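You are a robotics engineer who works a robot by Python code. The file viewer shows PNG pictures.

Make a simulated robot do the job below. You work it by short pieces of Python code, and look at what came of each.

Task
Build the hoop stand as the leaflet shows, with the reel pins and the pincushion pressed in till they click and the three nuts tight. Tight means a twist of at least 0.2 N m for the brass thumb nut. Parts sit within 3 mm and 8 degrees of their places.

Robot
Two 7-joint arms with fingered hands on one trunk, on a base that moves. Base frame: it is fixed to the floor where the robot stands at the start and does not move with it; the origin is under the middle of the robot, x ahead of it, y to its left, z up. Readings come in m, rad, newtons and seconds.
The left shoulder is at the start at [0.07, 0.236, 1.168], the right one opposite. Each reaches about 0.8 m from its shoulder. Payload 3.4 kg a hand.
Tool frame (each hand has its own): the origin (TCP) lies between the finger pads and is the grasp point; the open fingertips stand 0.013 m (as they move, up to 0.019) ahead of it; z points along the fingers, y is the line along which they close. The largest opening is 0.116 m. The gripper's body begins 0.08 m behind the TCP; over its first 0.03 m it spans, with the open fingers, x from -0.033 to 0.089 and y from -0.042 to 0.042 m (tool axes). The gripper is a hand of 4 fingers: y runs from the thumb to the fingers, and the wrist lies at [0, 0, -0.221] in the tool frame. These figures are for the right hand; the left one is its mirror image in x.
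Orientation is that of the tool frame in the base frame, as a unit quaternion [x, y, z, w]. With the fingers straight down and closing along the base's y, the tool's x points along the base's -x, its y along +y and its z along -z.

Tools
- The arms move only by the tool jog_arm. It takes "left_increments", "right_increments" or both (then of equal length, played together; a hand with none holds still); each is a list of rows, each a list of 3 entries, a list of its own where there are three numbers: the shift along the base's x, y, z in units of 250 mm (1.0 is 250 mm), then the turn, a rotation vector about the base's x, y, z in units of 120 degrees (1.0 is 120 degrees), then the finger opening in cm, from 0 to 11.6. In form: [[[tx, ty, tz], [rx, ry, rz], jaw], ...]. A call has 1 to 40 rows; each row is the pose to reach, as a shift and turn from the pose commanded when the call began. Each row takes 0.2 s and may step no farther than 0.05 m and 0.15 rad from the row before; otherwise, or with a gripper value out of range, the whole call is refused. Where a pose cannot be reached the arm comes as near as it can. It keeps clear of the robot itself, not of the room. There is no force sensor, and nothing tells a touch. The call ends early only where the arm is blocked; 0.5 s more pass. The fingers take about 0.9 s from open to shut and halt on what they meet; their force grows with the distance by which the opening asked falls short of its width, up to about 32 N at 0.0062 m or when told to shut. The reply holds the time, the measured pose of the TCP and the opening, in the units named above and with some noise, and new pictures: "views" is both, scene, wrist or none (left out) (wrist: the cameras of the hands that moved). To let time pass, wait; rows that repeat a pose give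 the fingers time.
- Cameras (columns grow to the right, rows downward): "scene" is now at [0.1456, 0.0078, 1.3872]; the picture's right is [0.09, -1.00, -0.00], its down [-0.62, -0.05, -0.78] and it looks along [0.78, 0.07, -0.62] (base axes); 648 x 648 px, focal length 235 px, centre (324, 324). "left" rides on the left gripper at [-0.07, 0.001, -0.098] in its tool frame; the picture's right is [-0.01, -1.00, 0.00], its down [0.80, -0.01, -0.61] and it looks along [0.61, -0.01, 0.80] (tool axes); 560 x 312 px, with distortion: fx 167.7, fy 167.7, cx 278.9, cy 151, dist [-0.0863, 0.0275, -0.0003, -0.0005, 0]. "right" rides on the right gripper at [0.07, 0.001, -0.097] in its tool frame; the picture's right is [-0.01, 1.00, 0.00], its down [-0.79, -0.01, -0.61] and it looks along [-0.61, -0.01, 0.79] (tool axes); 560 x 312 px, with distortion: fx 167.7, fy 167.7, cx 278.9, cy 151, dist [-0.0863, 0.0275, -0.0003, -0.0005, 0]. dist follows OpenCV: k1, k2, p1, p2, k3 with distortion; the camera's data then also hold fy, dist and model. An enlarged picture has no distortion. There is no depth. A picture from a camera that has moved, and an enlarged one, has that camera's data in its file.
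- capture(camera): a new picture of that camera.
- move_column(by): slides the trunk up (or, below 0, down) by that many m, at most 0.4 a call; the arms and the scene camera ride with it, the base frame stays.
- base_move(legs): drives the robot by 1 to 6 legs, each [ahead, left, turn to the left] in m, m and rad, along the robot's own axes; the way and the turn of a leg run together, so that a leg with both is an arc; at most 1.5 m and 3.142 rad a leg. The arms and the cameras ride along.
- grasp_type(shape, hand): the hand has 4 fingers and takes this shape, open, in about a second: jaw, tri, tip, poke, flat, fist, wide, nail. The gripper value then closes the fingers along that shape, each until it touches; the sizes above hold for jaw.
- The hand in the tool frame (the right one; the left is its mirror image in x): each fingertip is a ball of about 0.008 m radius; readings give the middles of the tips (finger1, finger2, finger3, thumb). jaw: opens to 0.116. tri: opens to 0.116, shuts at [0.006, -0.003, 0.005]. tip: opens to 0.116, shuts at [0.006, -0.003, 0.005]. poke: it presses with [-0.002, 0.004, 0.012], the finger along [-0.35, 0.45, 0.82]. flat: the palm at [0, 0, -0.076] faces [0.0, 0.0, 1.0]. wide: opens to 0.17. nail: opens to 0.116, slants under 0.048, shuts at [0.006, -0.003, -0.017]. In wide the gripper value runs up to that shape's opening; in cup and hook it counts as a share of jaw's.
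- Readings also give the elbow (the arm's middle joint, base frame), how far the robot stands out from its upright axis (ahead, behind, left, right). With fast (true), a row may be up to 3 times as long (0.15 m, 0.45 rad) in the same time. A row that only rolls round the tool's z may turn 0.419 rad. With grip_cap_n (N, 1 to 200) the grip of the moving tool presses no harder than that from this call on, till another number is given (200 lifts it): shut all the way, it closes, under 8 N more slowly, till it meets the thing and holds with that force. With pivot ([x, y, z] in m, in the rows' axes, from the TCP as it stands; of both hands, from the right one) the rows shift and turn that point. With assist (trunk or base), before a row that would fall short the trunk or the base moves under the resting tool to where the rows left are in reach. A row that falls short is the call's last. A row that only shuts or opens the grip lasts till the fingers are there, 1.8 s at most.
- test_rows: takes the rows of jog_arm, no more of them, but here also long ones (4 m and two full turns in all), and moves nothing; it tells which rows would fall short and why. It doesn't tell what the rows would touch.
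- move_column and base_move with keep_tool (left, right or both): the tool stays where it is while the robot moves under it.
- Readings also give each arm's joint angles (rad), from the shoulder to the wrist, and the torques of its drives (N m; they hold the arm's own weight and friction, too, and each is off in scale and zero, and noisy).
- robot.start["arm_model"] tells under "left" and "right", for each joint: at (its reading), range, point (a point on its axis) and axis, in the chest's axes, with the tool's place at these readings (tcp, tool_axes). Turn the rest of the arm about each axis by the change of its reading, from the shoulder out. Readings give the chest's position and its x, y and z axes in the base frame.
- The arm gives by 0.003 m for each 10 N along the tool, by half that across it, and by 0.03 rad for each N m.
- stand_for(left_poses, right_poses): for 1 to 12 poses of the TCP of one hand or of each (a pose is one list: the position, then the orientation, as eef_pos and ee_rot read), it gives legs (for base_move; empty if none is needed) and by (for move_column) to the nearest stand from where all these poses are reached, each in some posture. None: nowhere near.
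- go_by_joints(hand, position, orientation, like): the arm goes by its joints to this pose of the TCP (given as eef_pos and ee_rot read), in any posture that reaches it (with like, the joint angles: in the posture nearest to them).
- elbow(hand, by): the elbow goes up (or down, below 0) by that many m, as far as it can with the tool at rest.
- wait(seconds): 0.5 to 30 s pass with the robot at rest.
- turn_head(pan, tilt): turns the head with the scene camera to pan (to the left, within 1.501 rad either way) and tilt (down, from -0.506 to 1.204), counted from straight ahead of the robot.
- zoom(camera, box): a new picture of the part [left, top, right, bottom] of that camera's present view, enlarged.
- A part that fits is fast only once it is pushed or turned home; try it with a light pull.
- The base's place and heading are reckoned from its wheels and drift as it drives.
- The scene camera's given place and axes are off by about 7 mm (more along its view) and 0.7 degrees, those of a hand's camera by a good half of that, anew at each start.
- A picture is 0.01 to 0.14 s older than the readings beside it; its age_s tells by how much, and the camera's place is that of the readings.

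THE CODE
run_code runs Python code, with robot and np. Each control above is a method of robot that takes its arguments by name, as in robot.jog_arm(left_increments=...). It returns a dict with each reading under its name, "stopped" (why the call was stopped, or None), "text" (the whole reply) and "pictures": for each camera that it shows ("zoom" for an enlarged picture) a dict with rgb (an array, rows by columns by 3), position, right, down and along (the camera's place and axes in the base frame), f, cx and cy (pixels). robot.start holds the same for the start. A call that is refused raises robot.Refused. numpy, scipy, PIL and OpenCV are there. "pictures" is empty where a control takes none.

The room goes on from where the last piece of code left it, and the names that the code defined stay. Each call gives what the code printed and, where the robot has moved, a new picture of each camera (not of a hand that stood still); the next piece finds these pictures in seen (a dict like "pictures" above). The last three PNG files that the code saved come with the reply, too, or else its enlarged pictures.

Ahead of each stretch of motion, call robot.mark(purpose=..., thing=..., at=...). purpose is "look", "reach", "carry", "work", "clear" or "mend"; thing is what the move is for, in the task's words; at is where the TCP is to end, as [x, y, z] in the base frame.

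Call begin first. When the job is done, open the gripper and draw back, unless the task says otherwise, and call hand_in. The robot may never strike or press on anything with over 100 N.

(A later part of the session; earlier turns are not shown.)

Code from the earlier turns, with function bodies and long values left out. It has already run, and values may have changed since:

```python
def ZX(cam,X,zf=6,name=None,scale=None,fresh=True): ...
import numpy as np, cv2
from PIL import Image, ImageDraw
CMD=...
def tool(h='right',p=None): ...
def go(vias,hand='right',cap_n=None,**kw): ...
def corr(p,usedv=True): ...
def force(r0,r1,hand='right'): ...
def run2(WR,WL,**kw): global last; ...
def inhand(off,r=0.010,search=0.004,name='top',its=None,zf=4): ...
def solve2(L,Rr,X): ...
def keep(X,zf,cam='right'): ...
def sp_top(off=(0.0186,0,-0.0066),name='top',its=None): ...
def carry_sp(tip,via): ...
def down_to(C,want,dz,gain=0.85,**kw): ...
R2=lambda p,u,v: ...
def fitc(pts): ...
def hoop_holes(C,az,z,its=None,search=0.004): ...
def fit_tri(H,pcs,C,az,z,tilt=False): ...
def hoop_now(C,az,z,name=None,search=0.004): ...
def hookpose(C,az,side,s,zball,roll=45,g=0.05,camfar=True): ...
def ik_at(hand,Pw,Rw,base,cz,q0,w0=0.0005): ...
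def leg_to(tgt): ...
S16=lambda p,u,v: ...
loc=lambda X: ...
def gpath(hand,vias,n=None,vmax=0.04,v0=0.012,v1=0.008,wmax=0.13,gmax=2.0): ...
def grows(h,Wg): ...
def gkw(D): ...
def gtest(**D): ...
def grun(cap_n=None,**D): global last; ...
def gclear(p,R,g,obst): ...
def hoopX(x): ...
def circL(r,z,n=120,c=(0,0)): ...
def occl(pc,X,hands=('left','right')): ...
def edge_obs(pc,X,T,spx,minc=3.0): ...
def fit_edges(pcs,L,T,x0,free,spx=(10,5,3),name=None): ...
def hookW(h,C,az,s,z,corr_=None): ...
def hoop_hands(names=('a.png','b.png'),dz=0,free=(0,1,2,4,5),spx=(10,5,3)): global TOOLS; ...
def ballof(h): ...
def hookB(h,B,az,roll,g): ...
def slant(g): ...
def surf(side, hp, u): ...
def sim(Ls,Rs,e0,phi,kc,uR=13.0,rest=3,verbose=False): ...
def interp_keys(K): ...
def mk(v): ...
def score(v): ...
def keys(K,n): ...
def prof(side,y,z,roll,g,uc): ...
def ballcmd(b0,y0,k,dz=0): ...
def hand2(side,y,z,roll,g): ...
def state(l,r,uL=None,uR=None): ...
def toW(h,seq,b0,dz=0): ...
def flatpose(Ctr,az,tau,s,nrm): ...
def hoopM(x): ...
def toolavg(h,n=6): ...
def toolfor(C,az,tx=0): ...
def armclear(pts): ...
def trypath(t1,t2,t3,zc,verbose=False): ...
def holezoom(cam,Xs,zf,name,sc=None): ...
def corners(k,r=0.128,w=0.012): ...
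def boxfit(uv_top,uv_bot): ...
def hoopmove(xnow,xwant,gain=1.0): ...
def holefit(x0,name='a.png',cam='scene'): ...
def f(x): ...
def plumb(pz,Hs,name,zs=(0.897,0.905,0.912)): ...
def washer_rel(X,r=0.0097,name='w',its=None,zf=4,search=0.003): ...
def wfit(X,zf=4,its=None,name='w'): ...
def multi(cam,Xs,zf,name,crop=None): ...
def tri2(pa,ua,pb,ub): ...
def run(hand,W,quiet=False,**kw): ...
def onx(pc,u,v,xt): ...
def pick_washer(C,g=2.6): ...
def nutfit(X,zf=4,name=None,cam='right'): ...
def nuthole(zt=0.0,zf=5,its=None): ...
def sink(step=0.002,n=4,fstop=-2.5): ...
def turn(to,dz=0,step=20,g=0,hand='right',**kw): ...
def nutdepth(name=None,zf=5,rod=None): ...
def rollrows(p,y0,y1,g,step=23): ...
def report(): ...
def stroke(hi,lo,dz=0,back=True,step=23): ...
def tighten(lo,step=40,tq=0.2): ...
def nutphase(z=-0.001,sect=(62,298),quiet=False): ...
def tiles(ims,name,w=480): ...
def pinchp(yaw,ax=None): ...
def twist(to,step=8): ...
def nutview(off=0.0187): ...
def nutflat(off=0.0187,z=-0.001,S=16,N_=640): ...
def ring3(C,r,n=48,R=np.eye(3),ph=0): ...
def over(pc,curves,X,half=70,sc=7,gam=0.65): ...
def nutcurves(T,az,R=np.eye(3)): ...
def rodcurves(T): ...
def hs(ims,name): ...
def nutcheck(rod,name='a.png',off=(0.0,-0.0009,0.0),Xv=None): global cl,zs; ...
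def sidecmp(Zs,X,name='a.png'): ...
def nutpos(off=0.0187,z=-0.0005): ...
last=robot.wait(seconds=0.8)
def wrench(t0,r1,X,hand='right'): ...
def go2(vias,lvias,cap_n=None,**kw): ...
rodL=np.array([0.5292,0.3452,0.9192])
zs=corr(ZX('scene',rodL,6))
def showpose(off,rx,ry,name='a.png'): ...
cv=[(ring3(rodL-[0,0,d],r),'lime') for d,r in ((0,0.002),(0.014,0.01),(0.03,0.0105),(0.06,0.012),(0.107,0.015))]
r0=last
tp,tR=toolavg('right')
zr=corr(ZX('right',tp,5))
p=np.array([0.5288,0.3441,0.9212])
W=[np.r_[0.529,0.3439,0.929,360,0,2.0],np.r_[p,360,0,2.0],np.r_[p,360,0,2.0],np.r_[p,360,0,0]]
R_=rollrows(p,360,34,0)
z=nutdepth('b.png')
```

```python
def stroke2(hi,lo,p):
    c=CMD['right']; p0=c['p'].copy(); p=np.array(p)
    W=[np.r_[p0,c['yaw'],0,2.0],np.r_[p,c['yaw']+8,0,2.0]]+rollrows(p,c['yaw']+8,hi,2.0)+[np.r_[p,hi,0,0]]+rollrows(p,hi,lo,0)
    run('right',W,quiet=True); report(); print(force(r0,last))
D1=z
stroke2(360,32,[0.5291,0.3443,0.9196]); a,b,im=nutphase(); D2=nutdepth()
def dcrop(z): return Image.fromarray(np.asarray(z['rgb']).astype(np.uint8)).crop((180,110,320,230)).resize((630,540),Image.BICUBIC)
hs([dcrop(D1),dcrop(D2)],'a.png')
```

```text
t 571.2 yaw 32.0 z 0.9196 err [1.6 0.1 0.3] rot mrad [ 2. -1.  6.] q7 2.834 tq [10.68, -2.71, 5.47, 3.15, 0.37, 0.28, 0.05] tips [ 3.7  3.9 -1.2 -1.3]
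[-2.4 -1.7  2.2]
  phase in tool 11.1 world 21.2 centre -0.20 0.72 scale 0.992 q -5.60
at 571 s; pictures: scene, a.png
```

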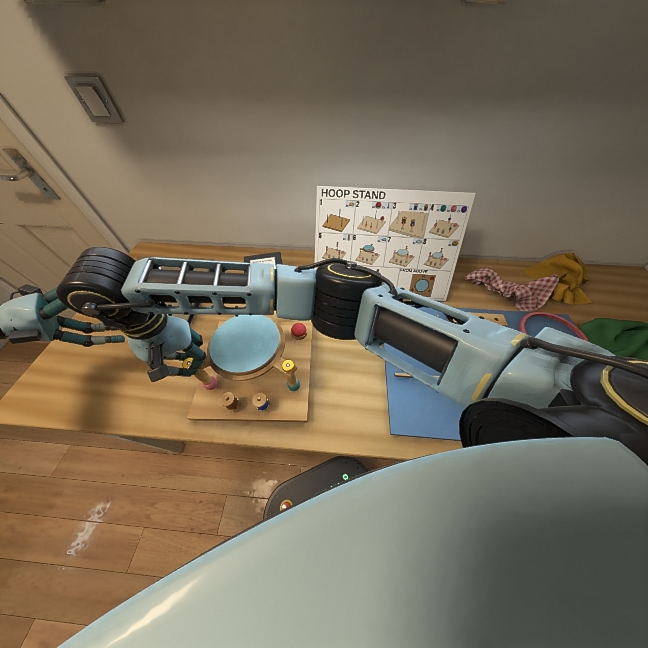

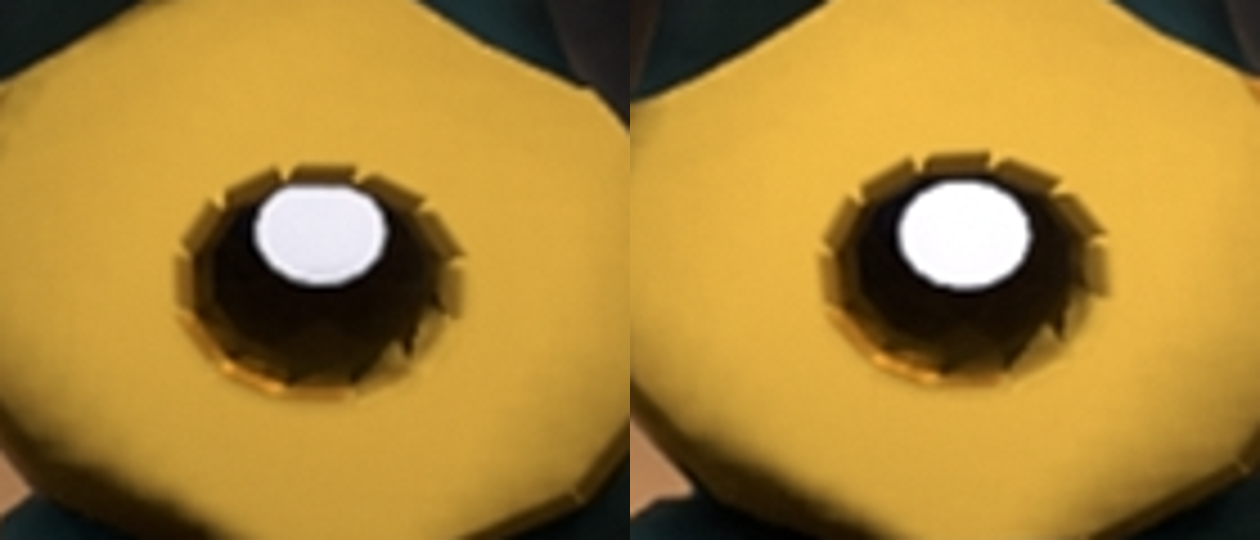

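```python
Ds=[]
for k,zc in enumerate((0.919,0.9184,0.9178)):
    stroke2(360,32,[0.5290,0.3443,zc]); a,azL,im=nutphase(); Ds.append(dcrop(nutdepth()))
hs(Ds,'a.png')
```

```text
t 579.9 yaw 32.0 z 0.919 err [1.1 1.4 0.9] rot mrad [ 3. -1.  4.] q7 2.84 tq [11.12, -2.99, 5.44, 2.36, 0.34, 0.43, 0.08] tips [ 4.4  5.6 -3.1 -1.2]
[-1.9 -2.2  2.1]
  phase in tool 13.0 world 19.3 centre 0.09 -0.57 scale 0.987 q -5.88
t 588.6 yaw 32.0 z 0.9184 err [2.5 1.2 0.9] rot mrad [ 2. -1.  6.] q7 2.845 tq [10.65, -2.95, 5.75, 2.79, 0.47, 0.04, 0.06] tips [ 6.   5.  -0.6 -2.9]
[-2.8 -0.7  1.4]
  phase in tool 18.9 world 13.4 centre -0.20 0.66 scale 0.994 q -5.86
t 597.5 yaw 32.0 z 0.9178 err [0.9 1.2 1.2] rot mrad [ 2. -3.  7.] q7 2.845 tq [9.96, -3.25, 4.84, 2.21, 0.36, 0.2, 0.12] tips [ 3.5  5.  -0.6 -1.6]
[-2.3 -1.2 -0.9]
  phase in tool 3.1 world 29.3 centre 0.43 0.63 scale 1.002 q -4.96
at 598 s; pictures: scene, a.png
```

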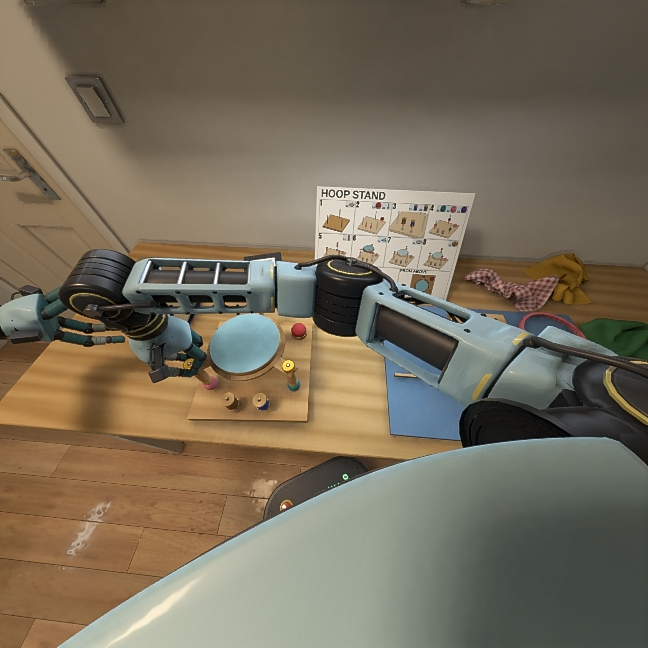

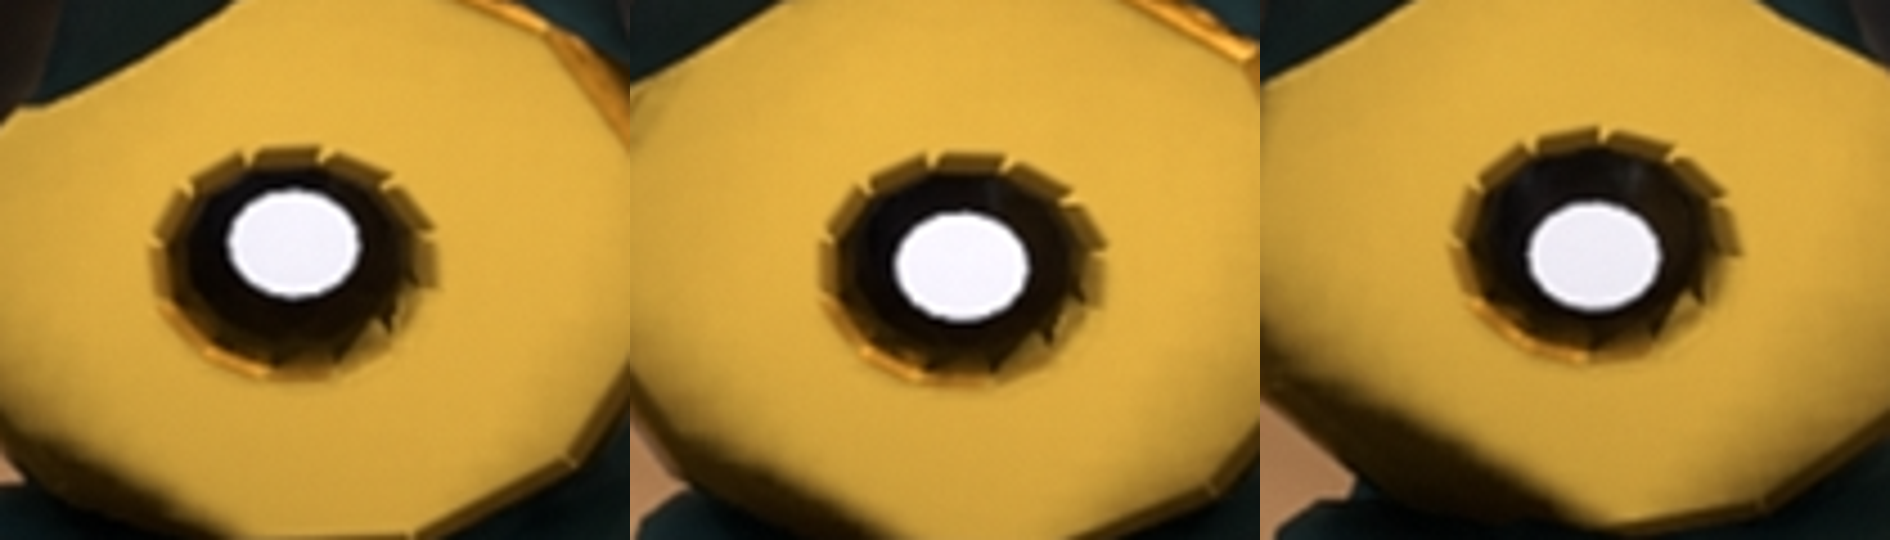

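```python
AX=np.array([0.5287,0.3446,0.9174]); c=CMD['right']; p=c['p'].copy(); Y=134
robot.mark(purpose='work',thing='third brass thumb nut',at=pinchp(Y).tolist())
W=[np.r_[p,32,0,2.0]]+rollrows(p,32,Y-11,2.0)+[np.r_[p,Y-3,0,3.0],np.r_[(p+pinchp(Y))/2,Y,0,3.0],np.r_[pinchp(Y),Y,0,3.0]]
run('right',W,quiet=True); report(); print(last['right_fingertips']); TL=last['right_joint torques']
rel,im=nutpos(); k0=nutflat(); hs([k0,im],'a.png')
```

```text
t 600.3 yaw 134.0 z 0.9174 err [ 0.3 -0.8 -0.2] rot mrad [-4.  4.  4.] q7 1.079 tq [11.45, -2.51, 5.23, 1.21, -0.07, -0.05, 0.07] tips [ 22.7  22.6 -22.7 -23. ]
[[0.0191, 0.0227, 0.0051], [-0.0187, 0.0226, 0.0045], [-0.019, -0.0227, 0.0056], [0.0183, -0.023, 0.0054]]
rod tip [0.5299 0.3442 0.9194] 2.0 [0.01 1.  ] rel [19.02 -0.93 -2.21]
at 600 s; pictures: scene, right, a.png
```

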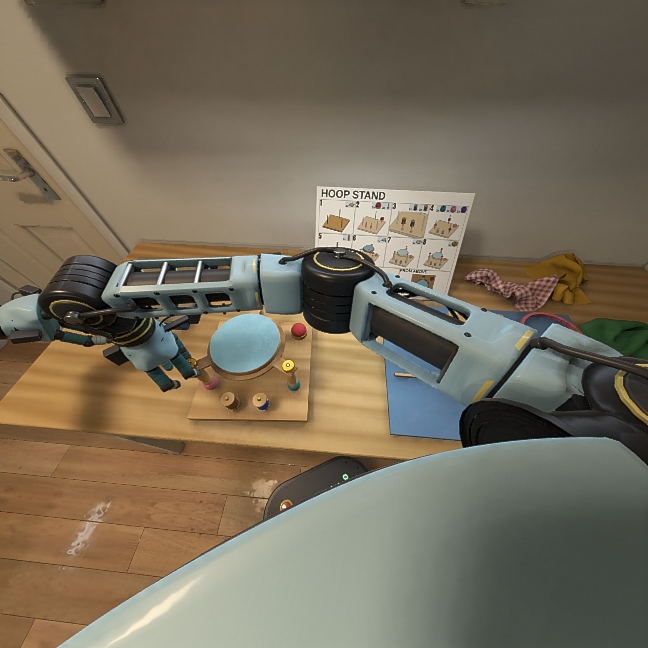

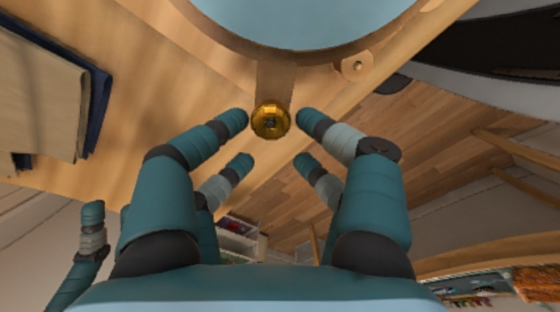

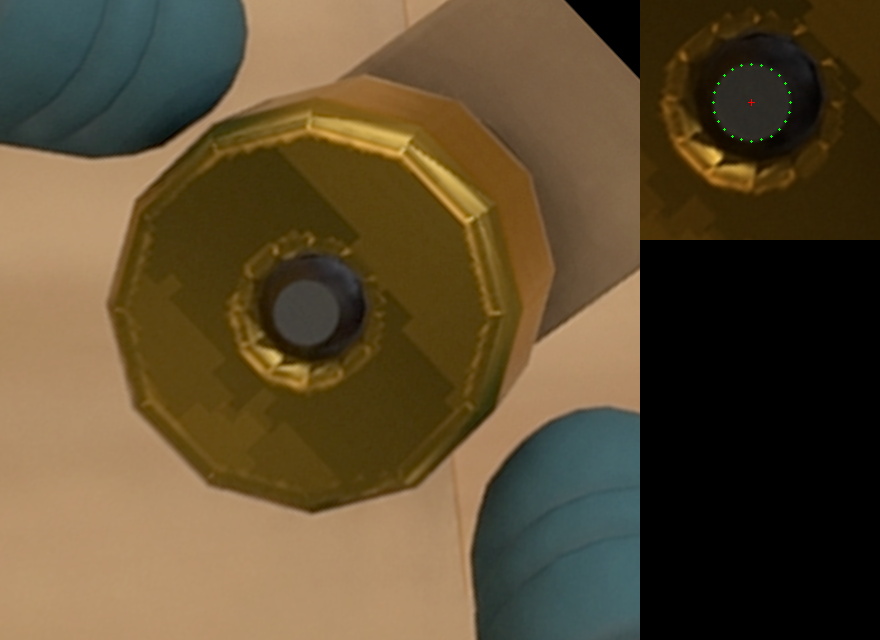

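```python
AX=np.array([0.5293,0.3452,0.9172])
robot.mark(purpose='work',thing='third brass thumb nut',at=pinchp(80).tolist())
run('right',[np.r_[pinchp(Y),Y,0,2.7]]+[np.r_[pinchp(Y),Y,0,0]]*5,quiet=True,grip_cap_n=200); report(); k1=nutflat(); print(last['right_fingertips'])
tiles([k0,k1],'a.png',640)
```

```text
t 602.4 yaw 134.0 z 0.9172 err [0.4 2.1 0.3] rot mrad [-4.  5.  4.] q7 1.073 tq [11.28, -2.25, 5.63, 1.25, 0.14, 0.12, 0.07] tips [ 17.2   5.4  -3.1 -15.4]
[[0.0192, 0.0172, 0.0046], [-0.0189, 0.0054, 0.0041], [-0.0191, -0.0031, 0.0046], [0.0189, -0.0154, 0.0029]]
at 602 s; pictures: scene, right, a.png
```

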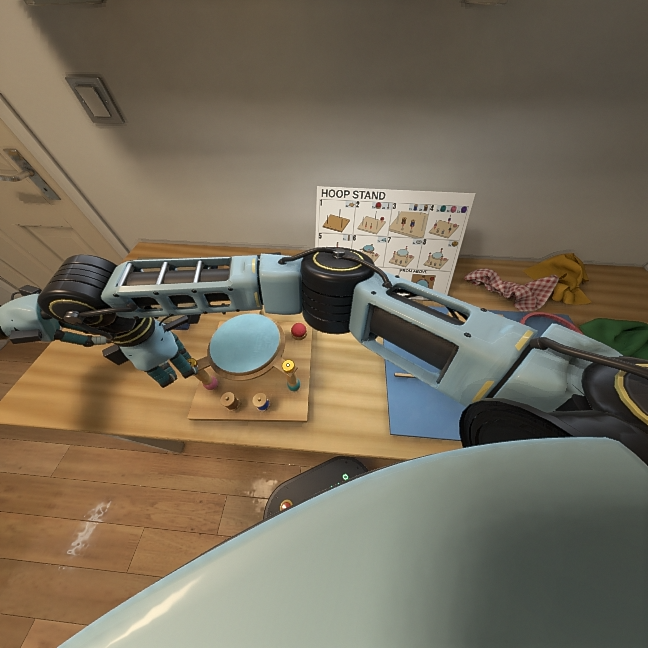

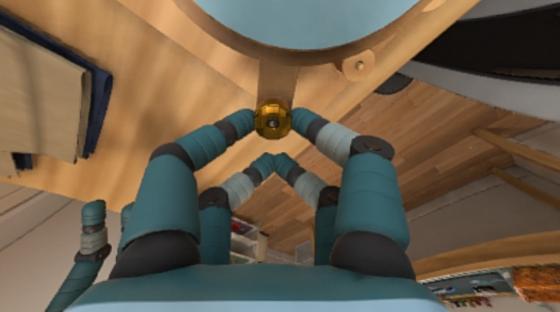

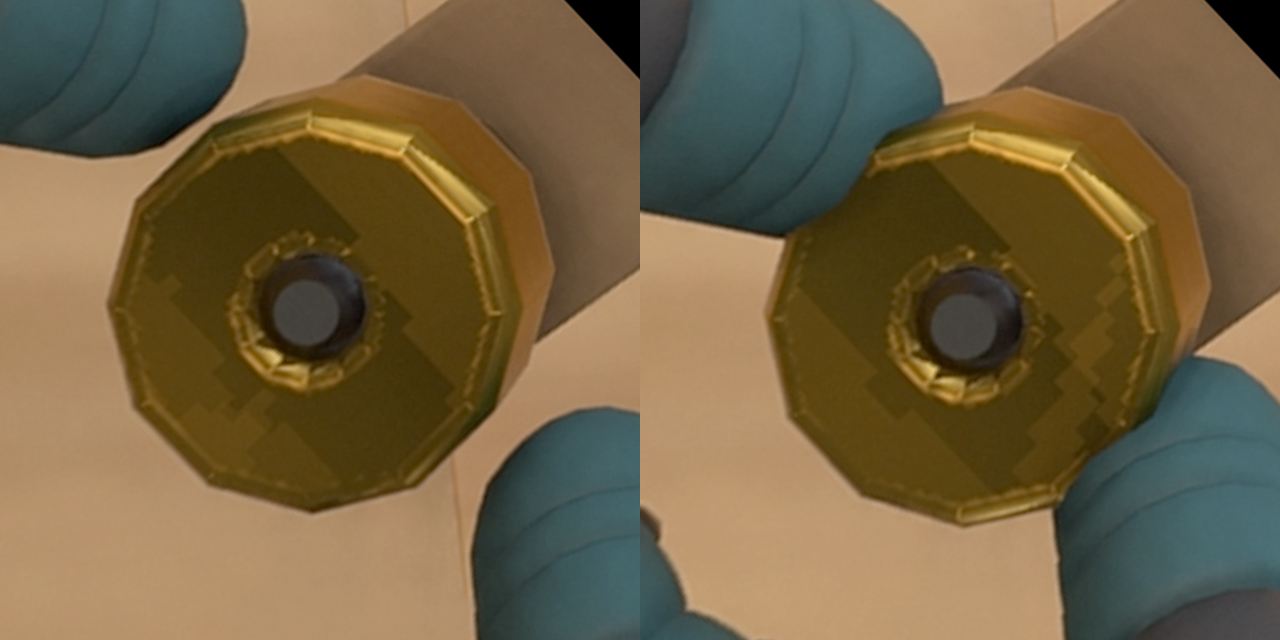

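```python
AX=np.array([0.5291,0.3449,0.9172]); TL=[11.3,-2.4,5.4,1.25,0.0,0.0,0.05]
twist(90,7.5); k2=nutflat(); print(last['right_fingertips'],wrench(TL,last,AX)); tiles([k1,k2],'a.png',640)
```

```text
t 604.3 yaw 90.0 z 0.9172 err [1.4 2.2 1.1] rot mrad [ 7. 11. 12.] q7 1.784 tq [10.81, -2.84, 5.44, 2.28, 0.52, -0.03, 0.29] tips [ 16.7   5.4  -3.1 -17.1]
[[0.0188, 0.0167, 0.0047], [-0.0189, 0.0054, 0.0041], [-0.0191, -0.0031, 0.0046], [0.0175, -0.0171, 0.0029]] [-2.53 -0.56  0.24  0.02 -0.02 -0.19]
at 604 s; pictures: scene, right, a.png
```

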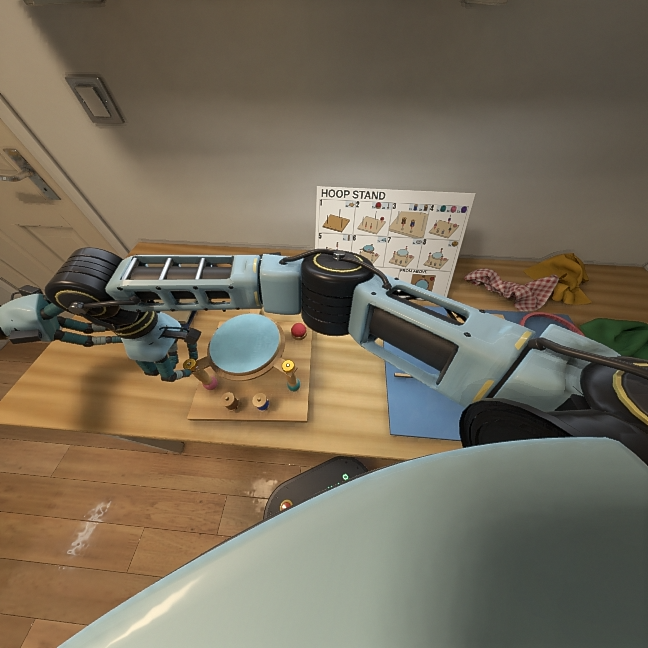

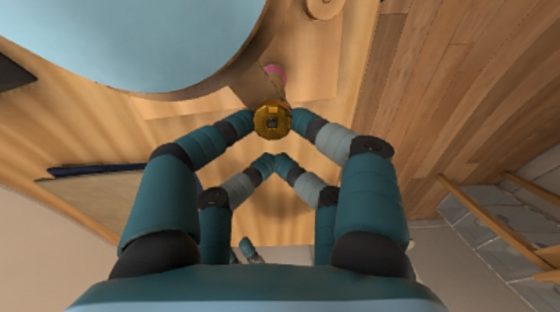

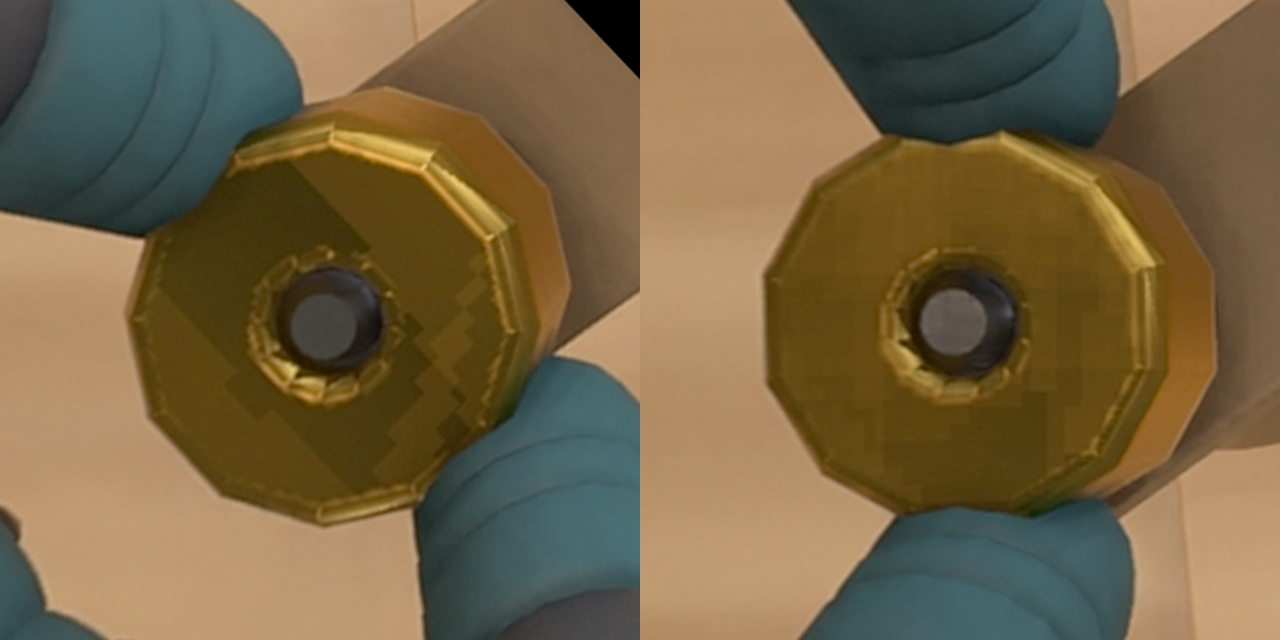

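```python
AX=np.array([0.5294,0.3450,0.9172]); robot.mark(purpose='work',thing='third brass thumb nut',at=pinchp(70).tolist())
twist(70,7); k3=nutflat(); print(last['right_fingertips'],wrench(TL,last,AX)); tiles([k2,k3],'a.png',640)
```

```text
t 605.5 yaw 70.0 z 0.9172 err [ 0.3 -0.8  0.4] rot mrad [4. 6. 8.] q7 2.114 tq [11.38, -3.09, 5.14, 2.57, 0.34, -0.15, 0.37] tips [ 16.7   5.4  -3.1 -17.1]
[[0.0188, 0.0167, 0.0047], [-0.0189, 0.0054, 0.0041], [-0.0191, -0.0031, 0.0046], [0.0175, -0.0171, 0.0029]] [-2.41  0.21  0.84  0.02 -0.1  -0.28]
at 605 s; pictures: scene, right, a.png
```

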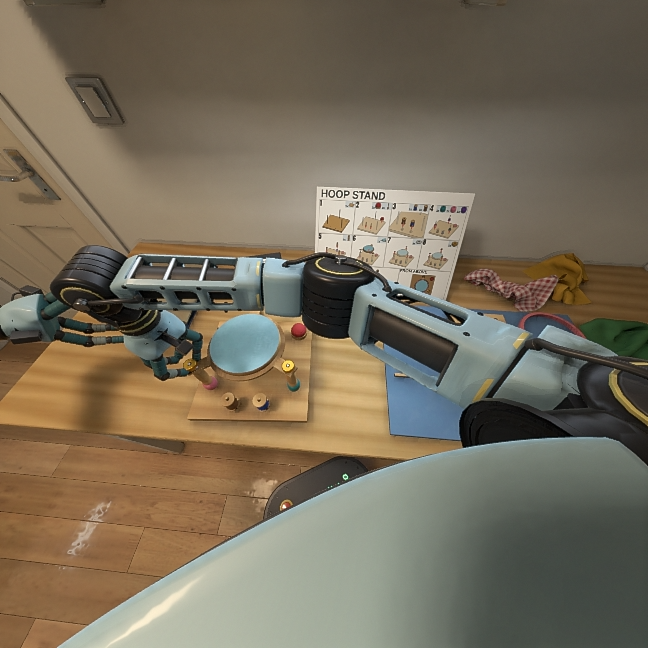

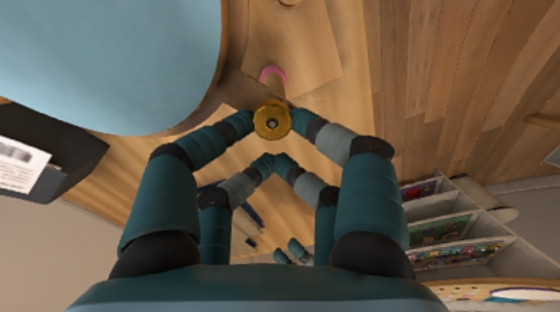

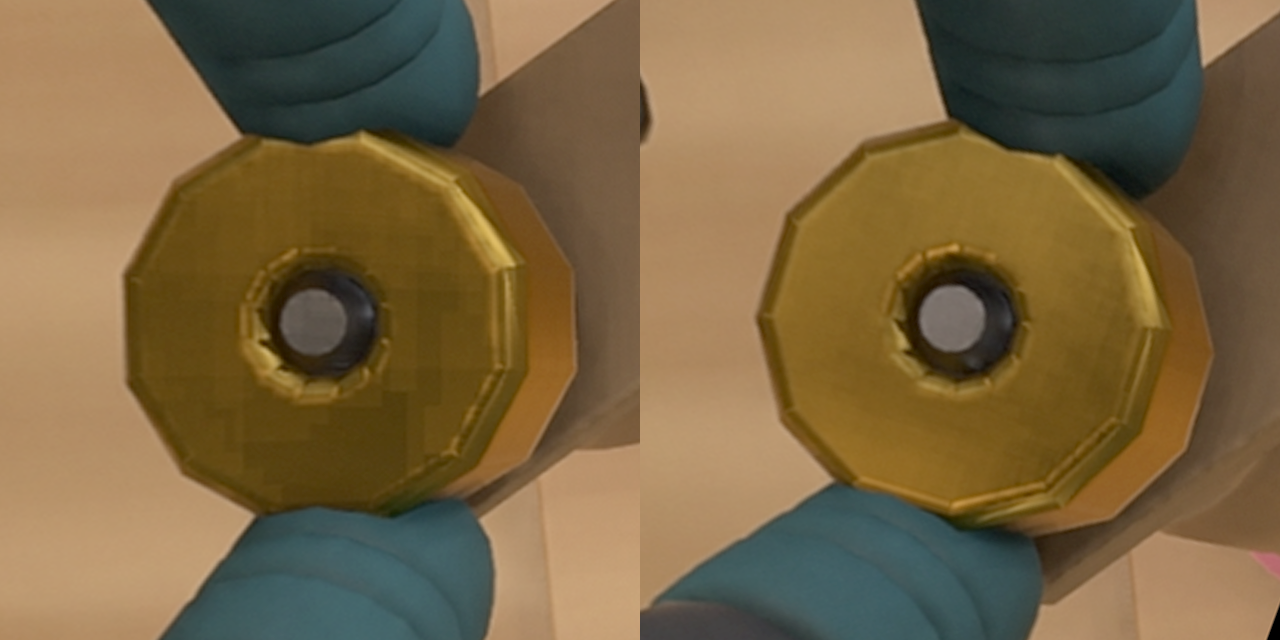

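```python
AX=np.array([0.5296,0.3450,0.9172]); robot.mark(purpose='work',thing='third brass thumb nut',at=pinchp(60).tolist())
twist(60,5); k4=nutflat(); print(last['right_fingertips'],wrench(TL,last,AX)); tiles([k3,k4],'a.png',640); rloadL=last
```

```text
t 606.4 yaw 60.0 z 0.9172 err [ 0.6  0.9 -0.2] rot mrad [ 5.  4. 10.] q7 2.283 tq [11.31, -2.03, 5.6, 1.69, 0.03, 0.04, 0.26] tips [ 17.6   5.4  -3.1 -17.1]
[[0.0192, 0.0176, 0.0039], [-0.0189, 0.0054, 0.0041], [-0.0191, -0.0031, 0.0046], [0.0175, -0.0171, 0.0029]] [-0.4  -0.29  0.84  0.02 -0.03 -0.2 ]
at 606 s; pictures: scene, right, a.png
```

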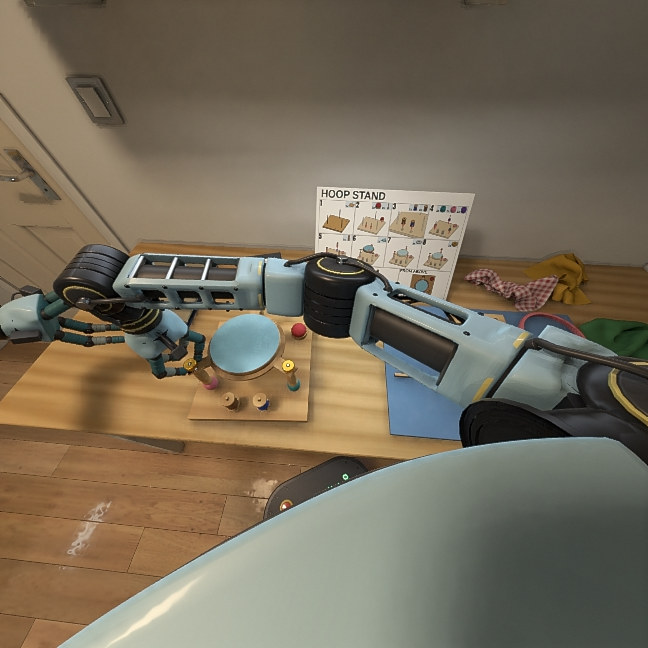

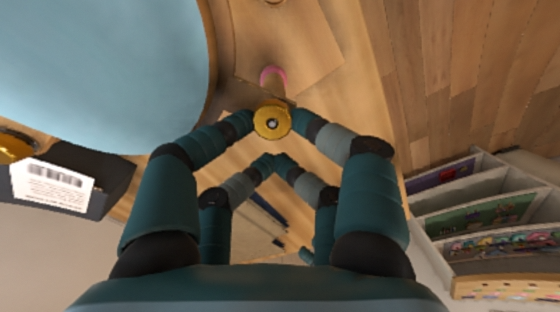

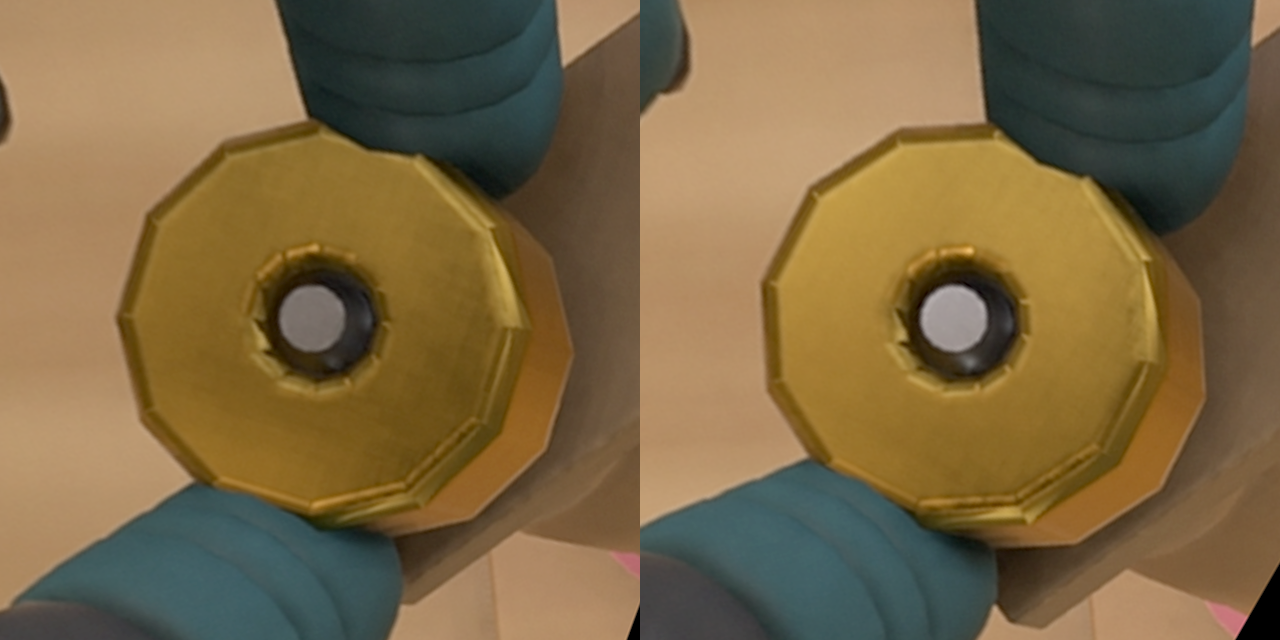

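```python
robot.mark(purpose='work',thing='third brass thumb nut',at=pinchp(44).tolist())
twist(44,5.4); k5=nutflat(); print(last['right_fingertips'],wrench(TL,last,AX)); tiles([k4,k5],'a.png',640); rloadL=last
```

```text
t 607.6 yaw 44.0 z 0.9172 err [ 1.8  2.3 -0. ] rot mrad [8. 0. 7.] q7 2.56 tq [10.44, -3.35, 5.0, 2.87, 1.04, 1.04, 0.19] tips [ 15.9   5.4  -3.1 -15.9]
[[0.0185, 0.0159, 0.0037], [-0.0189, 0.0054, 0.0041], [-0.0191, -0.0031, 0.0046], [0.0178, -0.0159, 0.0037]] [-4.17 -5.5   1.94  0.02 -0.07 -0.15]
at 608 s; pictures: scene, right, a.png
```

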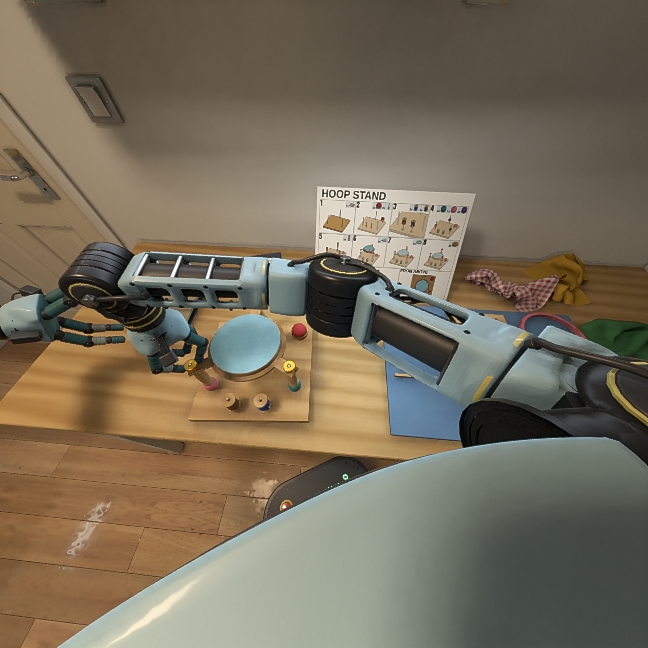

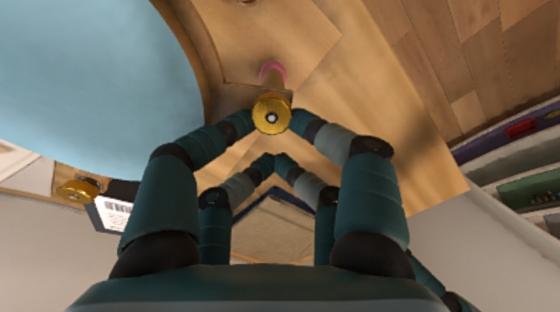

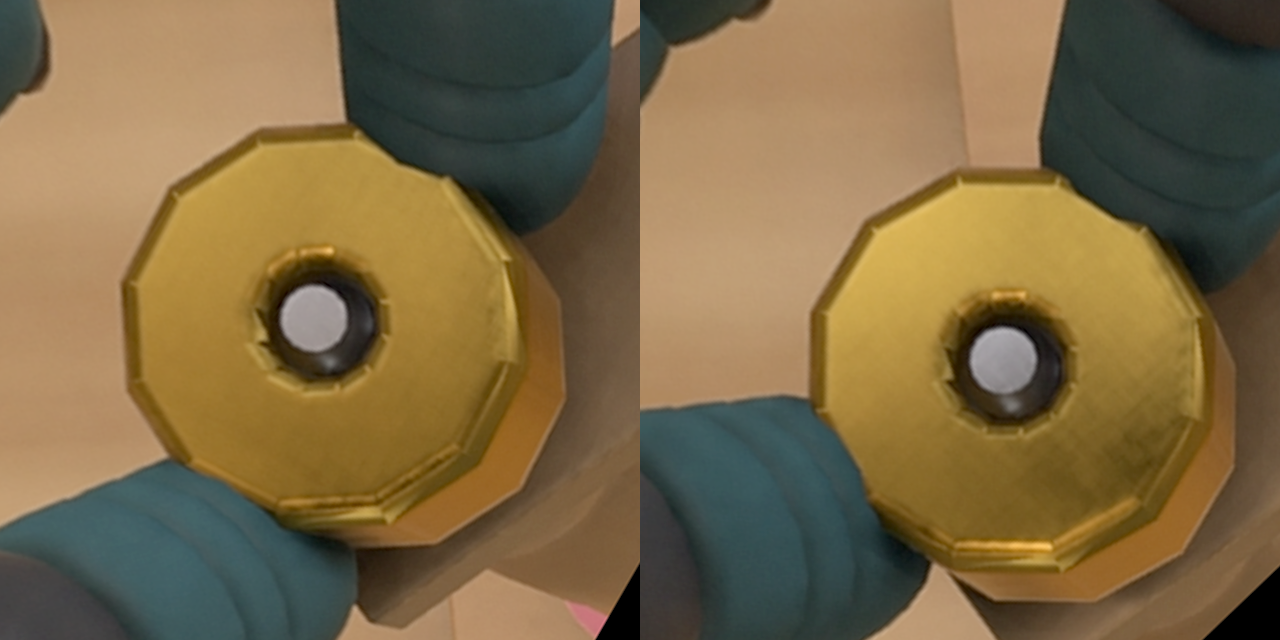

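```python
c=CMD['right']; AX=np.array([0.5279,0.3430,0.9172]); Y=64
robot.mark(purpose='mend',thing='third brass thumb nut',at=pinchp(Y).tolist())
W=[np.r_[c['p'],44,0,3.2]]+[np.r_[pinchp(y),y,0,3.2] for y in (50,57,Y)]
run('right',W,quiet=True); report(); print(wrench(TL,last,AX)); TL2=last['right_joint torques']
k6=nutflat(); rel,im=nutpos(); tiles([k5,k6],'a.png',640)
```

```text
t 609.8 yaw 64.0 z 0.9172 err [-0.6  0.9  0.7] rot mrad [2. 6. 1.] q7 2.231 tq [12.02, -2.39, 5.0, 2.12, 0.06, 0.04, 0.02] tips [ 25.   23.5 -24.1 -24.2]
[-0.52 -0.27  1.2   0.02 -0.06  0.04]
rod tip [0.5277 0.3446 0.9194] 2.04 [0.01 1.  ] rel [17.95 -0.11 -1.33]
at 610 s; pictures: scene, right, a.png
```

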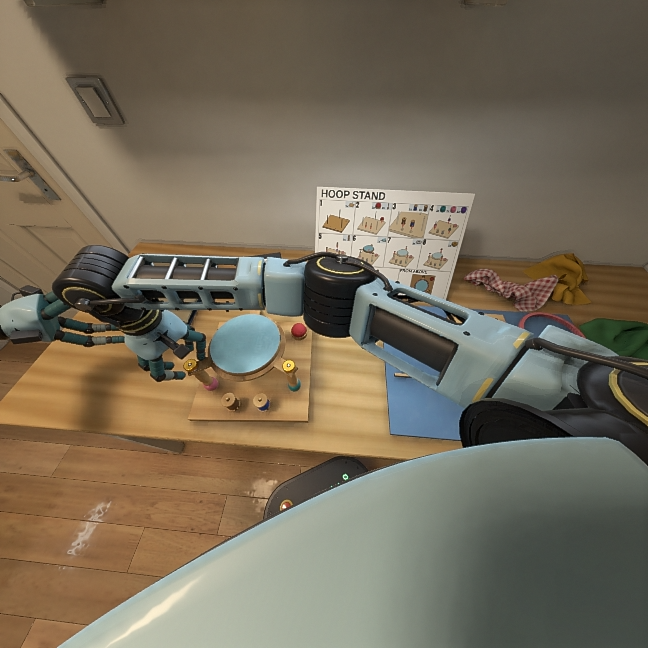

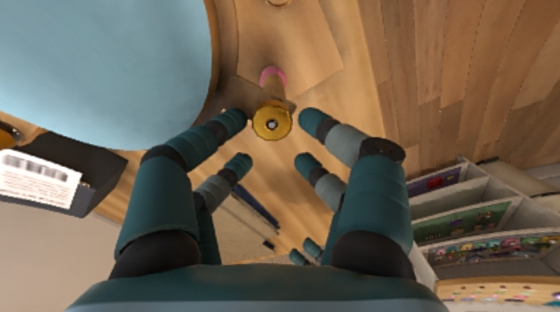

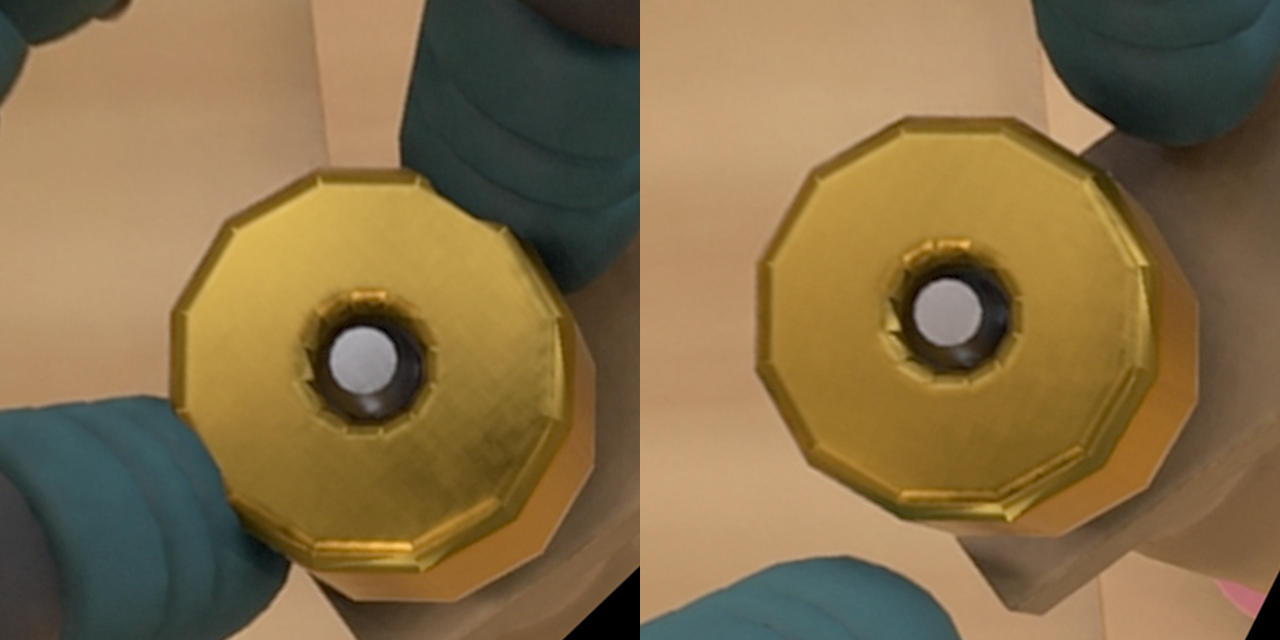

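```python
AX=np.array([0.5281,0.3432,0.9172]); robot.mark(purpose='work',thing='third brass thumb nut',at=pinchp(52).tolist())
run('right',[np.r_[pinchp(Y),Y,0,2.8]]+[np.r_[pinchp(Y),Y,0,0]]*5,quiet=True); report(); K=[nutflat()]; print(wrench(TL,last,AX))
for y in (59,54):
    twist(y,5); w=wrench(TL,last,AX); print(w); K.append(nutflat())
    if w[5]<-0.31: break
tiles(K,'a.png',600)
```

```text
t 612.1 yaw 64.0 z 0.9172 err [-0.8  0.7  0.6] rot mrad [2. 6. 1.] q7 2.232 tq [11.39, -1.98, 5.26, 2.44, 0.0, -0.13, 0.04] tips [ 17.3   4.1  -4.1 -17.4]
[-0.54  0.37  0.56  0.04 -0.07  0.02]
t 612.9 yaw 59.0 z 0.9172 err [-0.3  0.5  0.1] rot mrad [ 4.  1. 10.] q7 2.311 tq [11.92, -2.32, 5.8, 1.75, -0.05, -0.25, 0.29] tips [ 17.3   2.8  -4.1 -16.7]
[-0.33  1.11  1.51  0.02 -0.04 -0.23]
t 613.6 yaw 54.0 z 0.9172 err [ 1.1  0.4 -0.2] rot mrad [ 5. -0. 14.] q7 2.396 tq [12.67, -1.2, 5.99, 1.75, -0.38, -0.01, 0.38] tips [ 17.3   2.8  -4.1 -16.7]
[ 1.18  0.37  3.21  0.03 -0.06 -0.34]
at 614 s; pictures: scene, right, a.png
```

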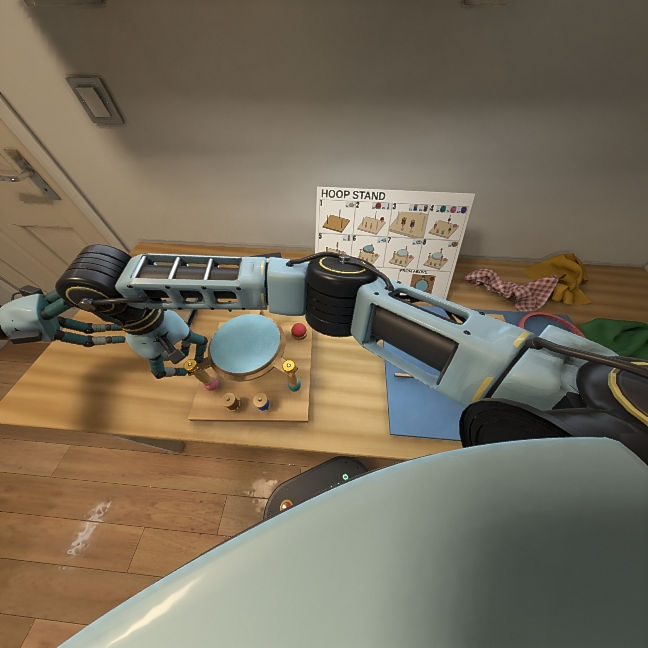

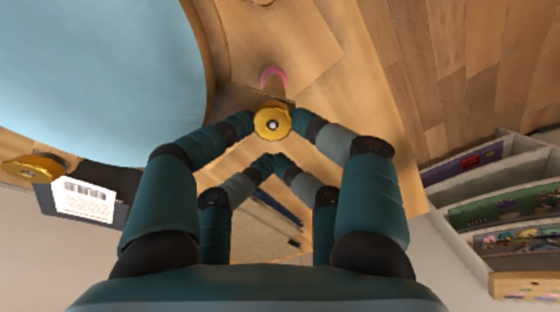

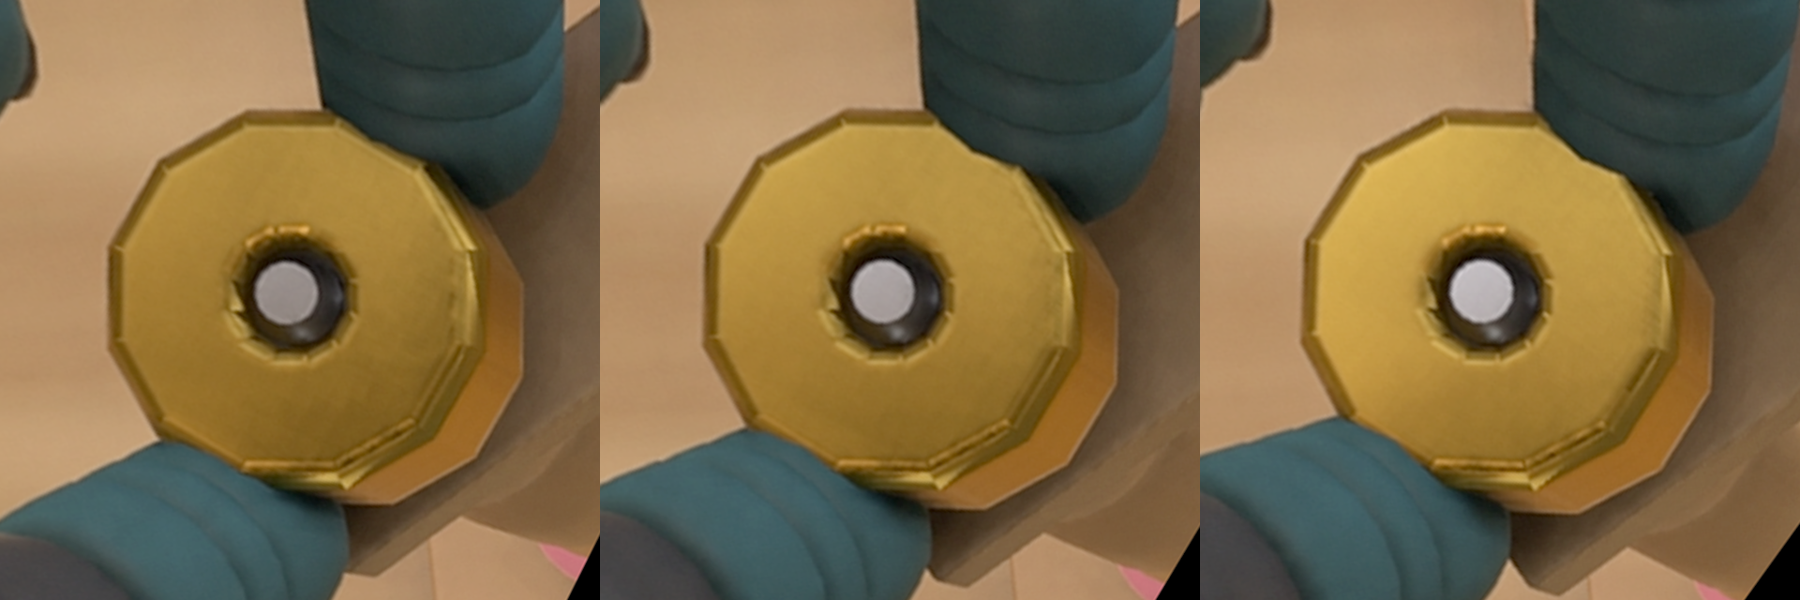

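```python
c=CMD['right']; robot.mark(purpose='clear',thing='third brass thumb nut',at=(c['p']+[0,0,0.04]).tolist())
run('right',[np.r_[c['p'],c['yaw'],0,3.0]],quiet=True); k7=nutflat()
robot.mark(purpose='reach',thing='pink ring',at=[0.775,-0.546,0.80])
go([dict(p=c['p']+[0.002,-0.004,0.045],blend=0.025),dict(p=[0.70,-0.12,0.955],yaw=50,g=8,blend=0.15),dict(p=[0.772,-0.535,0.885],yaw=45,g=11.0,blend=0.02),dict(p=[0.775,-0.546,0.855])])
tiles([K[-1],k7],'a.png',600); z=ZX('scene',[0.775,-0.546,0.81],5,'b.png')
```

```text
t=621.1 right cmd=[ 0.775 -0.546  0.855] yaw=45.0 true-cmd mm=[-0.3  2.  -0.6] mrad=[6. 0. 8.] w=0.1102 q=[1.262, 1.801, -1.742, 0.962, -1.22, 1.232, 0.393] tq=[1.22, 4.66, 4.37, -1.72, -0.01, -0.07, 0.07] chest=1.1642
  tips [[0.0196, 0.0631, 0.0052], [-0.0187, 0.0625, 0.0051], [-0.0189, -0.0634, 0.0049], [0.0188, -0.0625, 0.0047]]
at 621 s; pictures: scene, right, a.png, b.png
```

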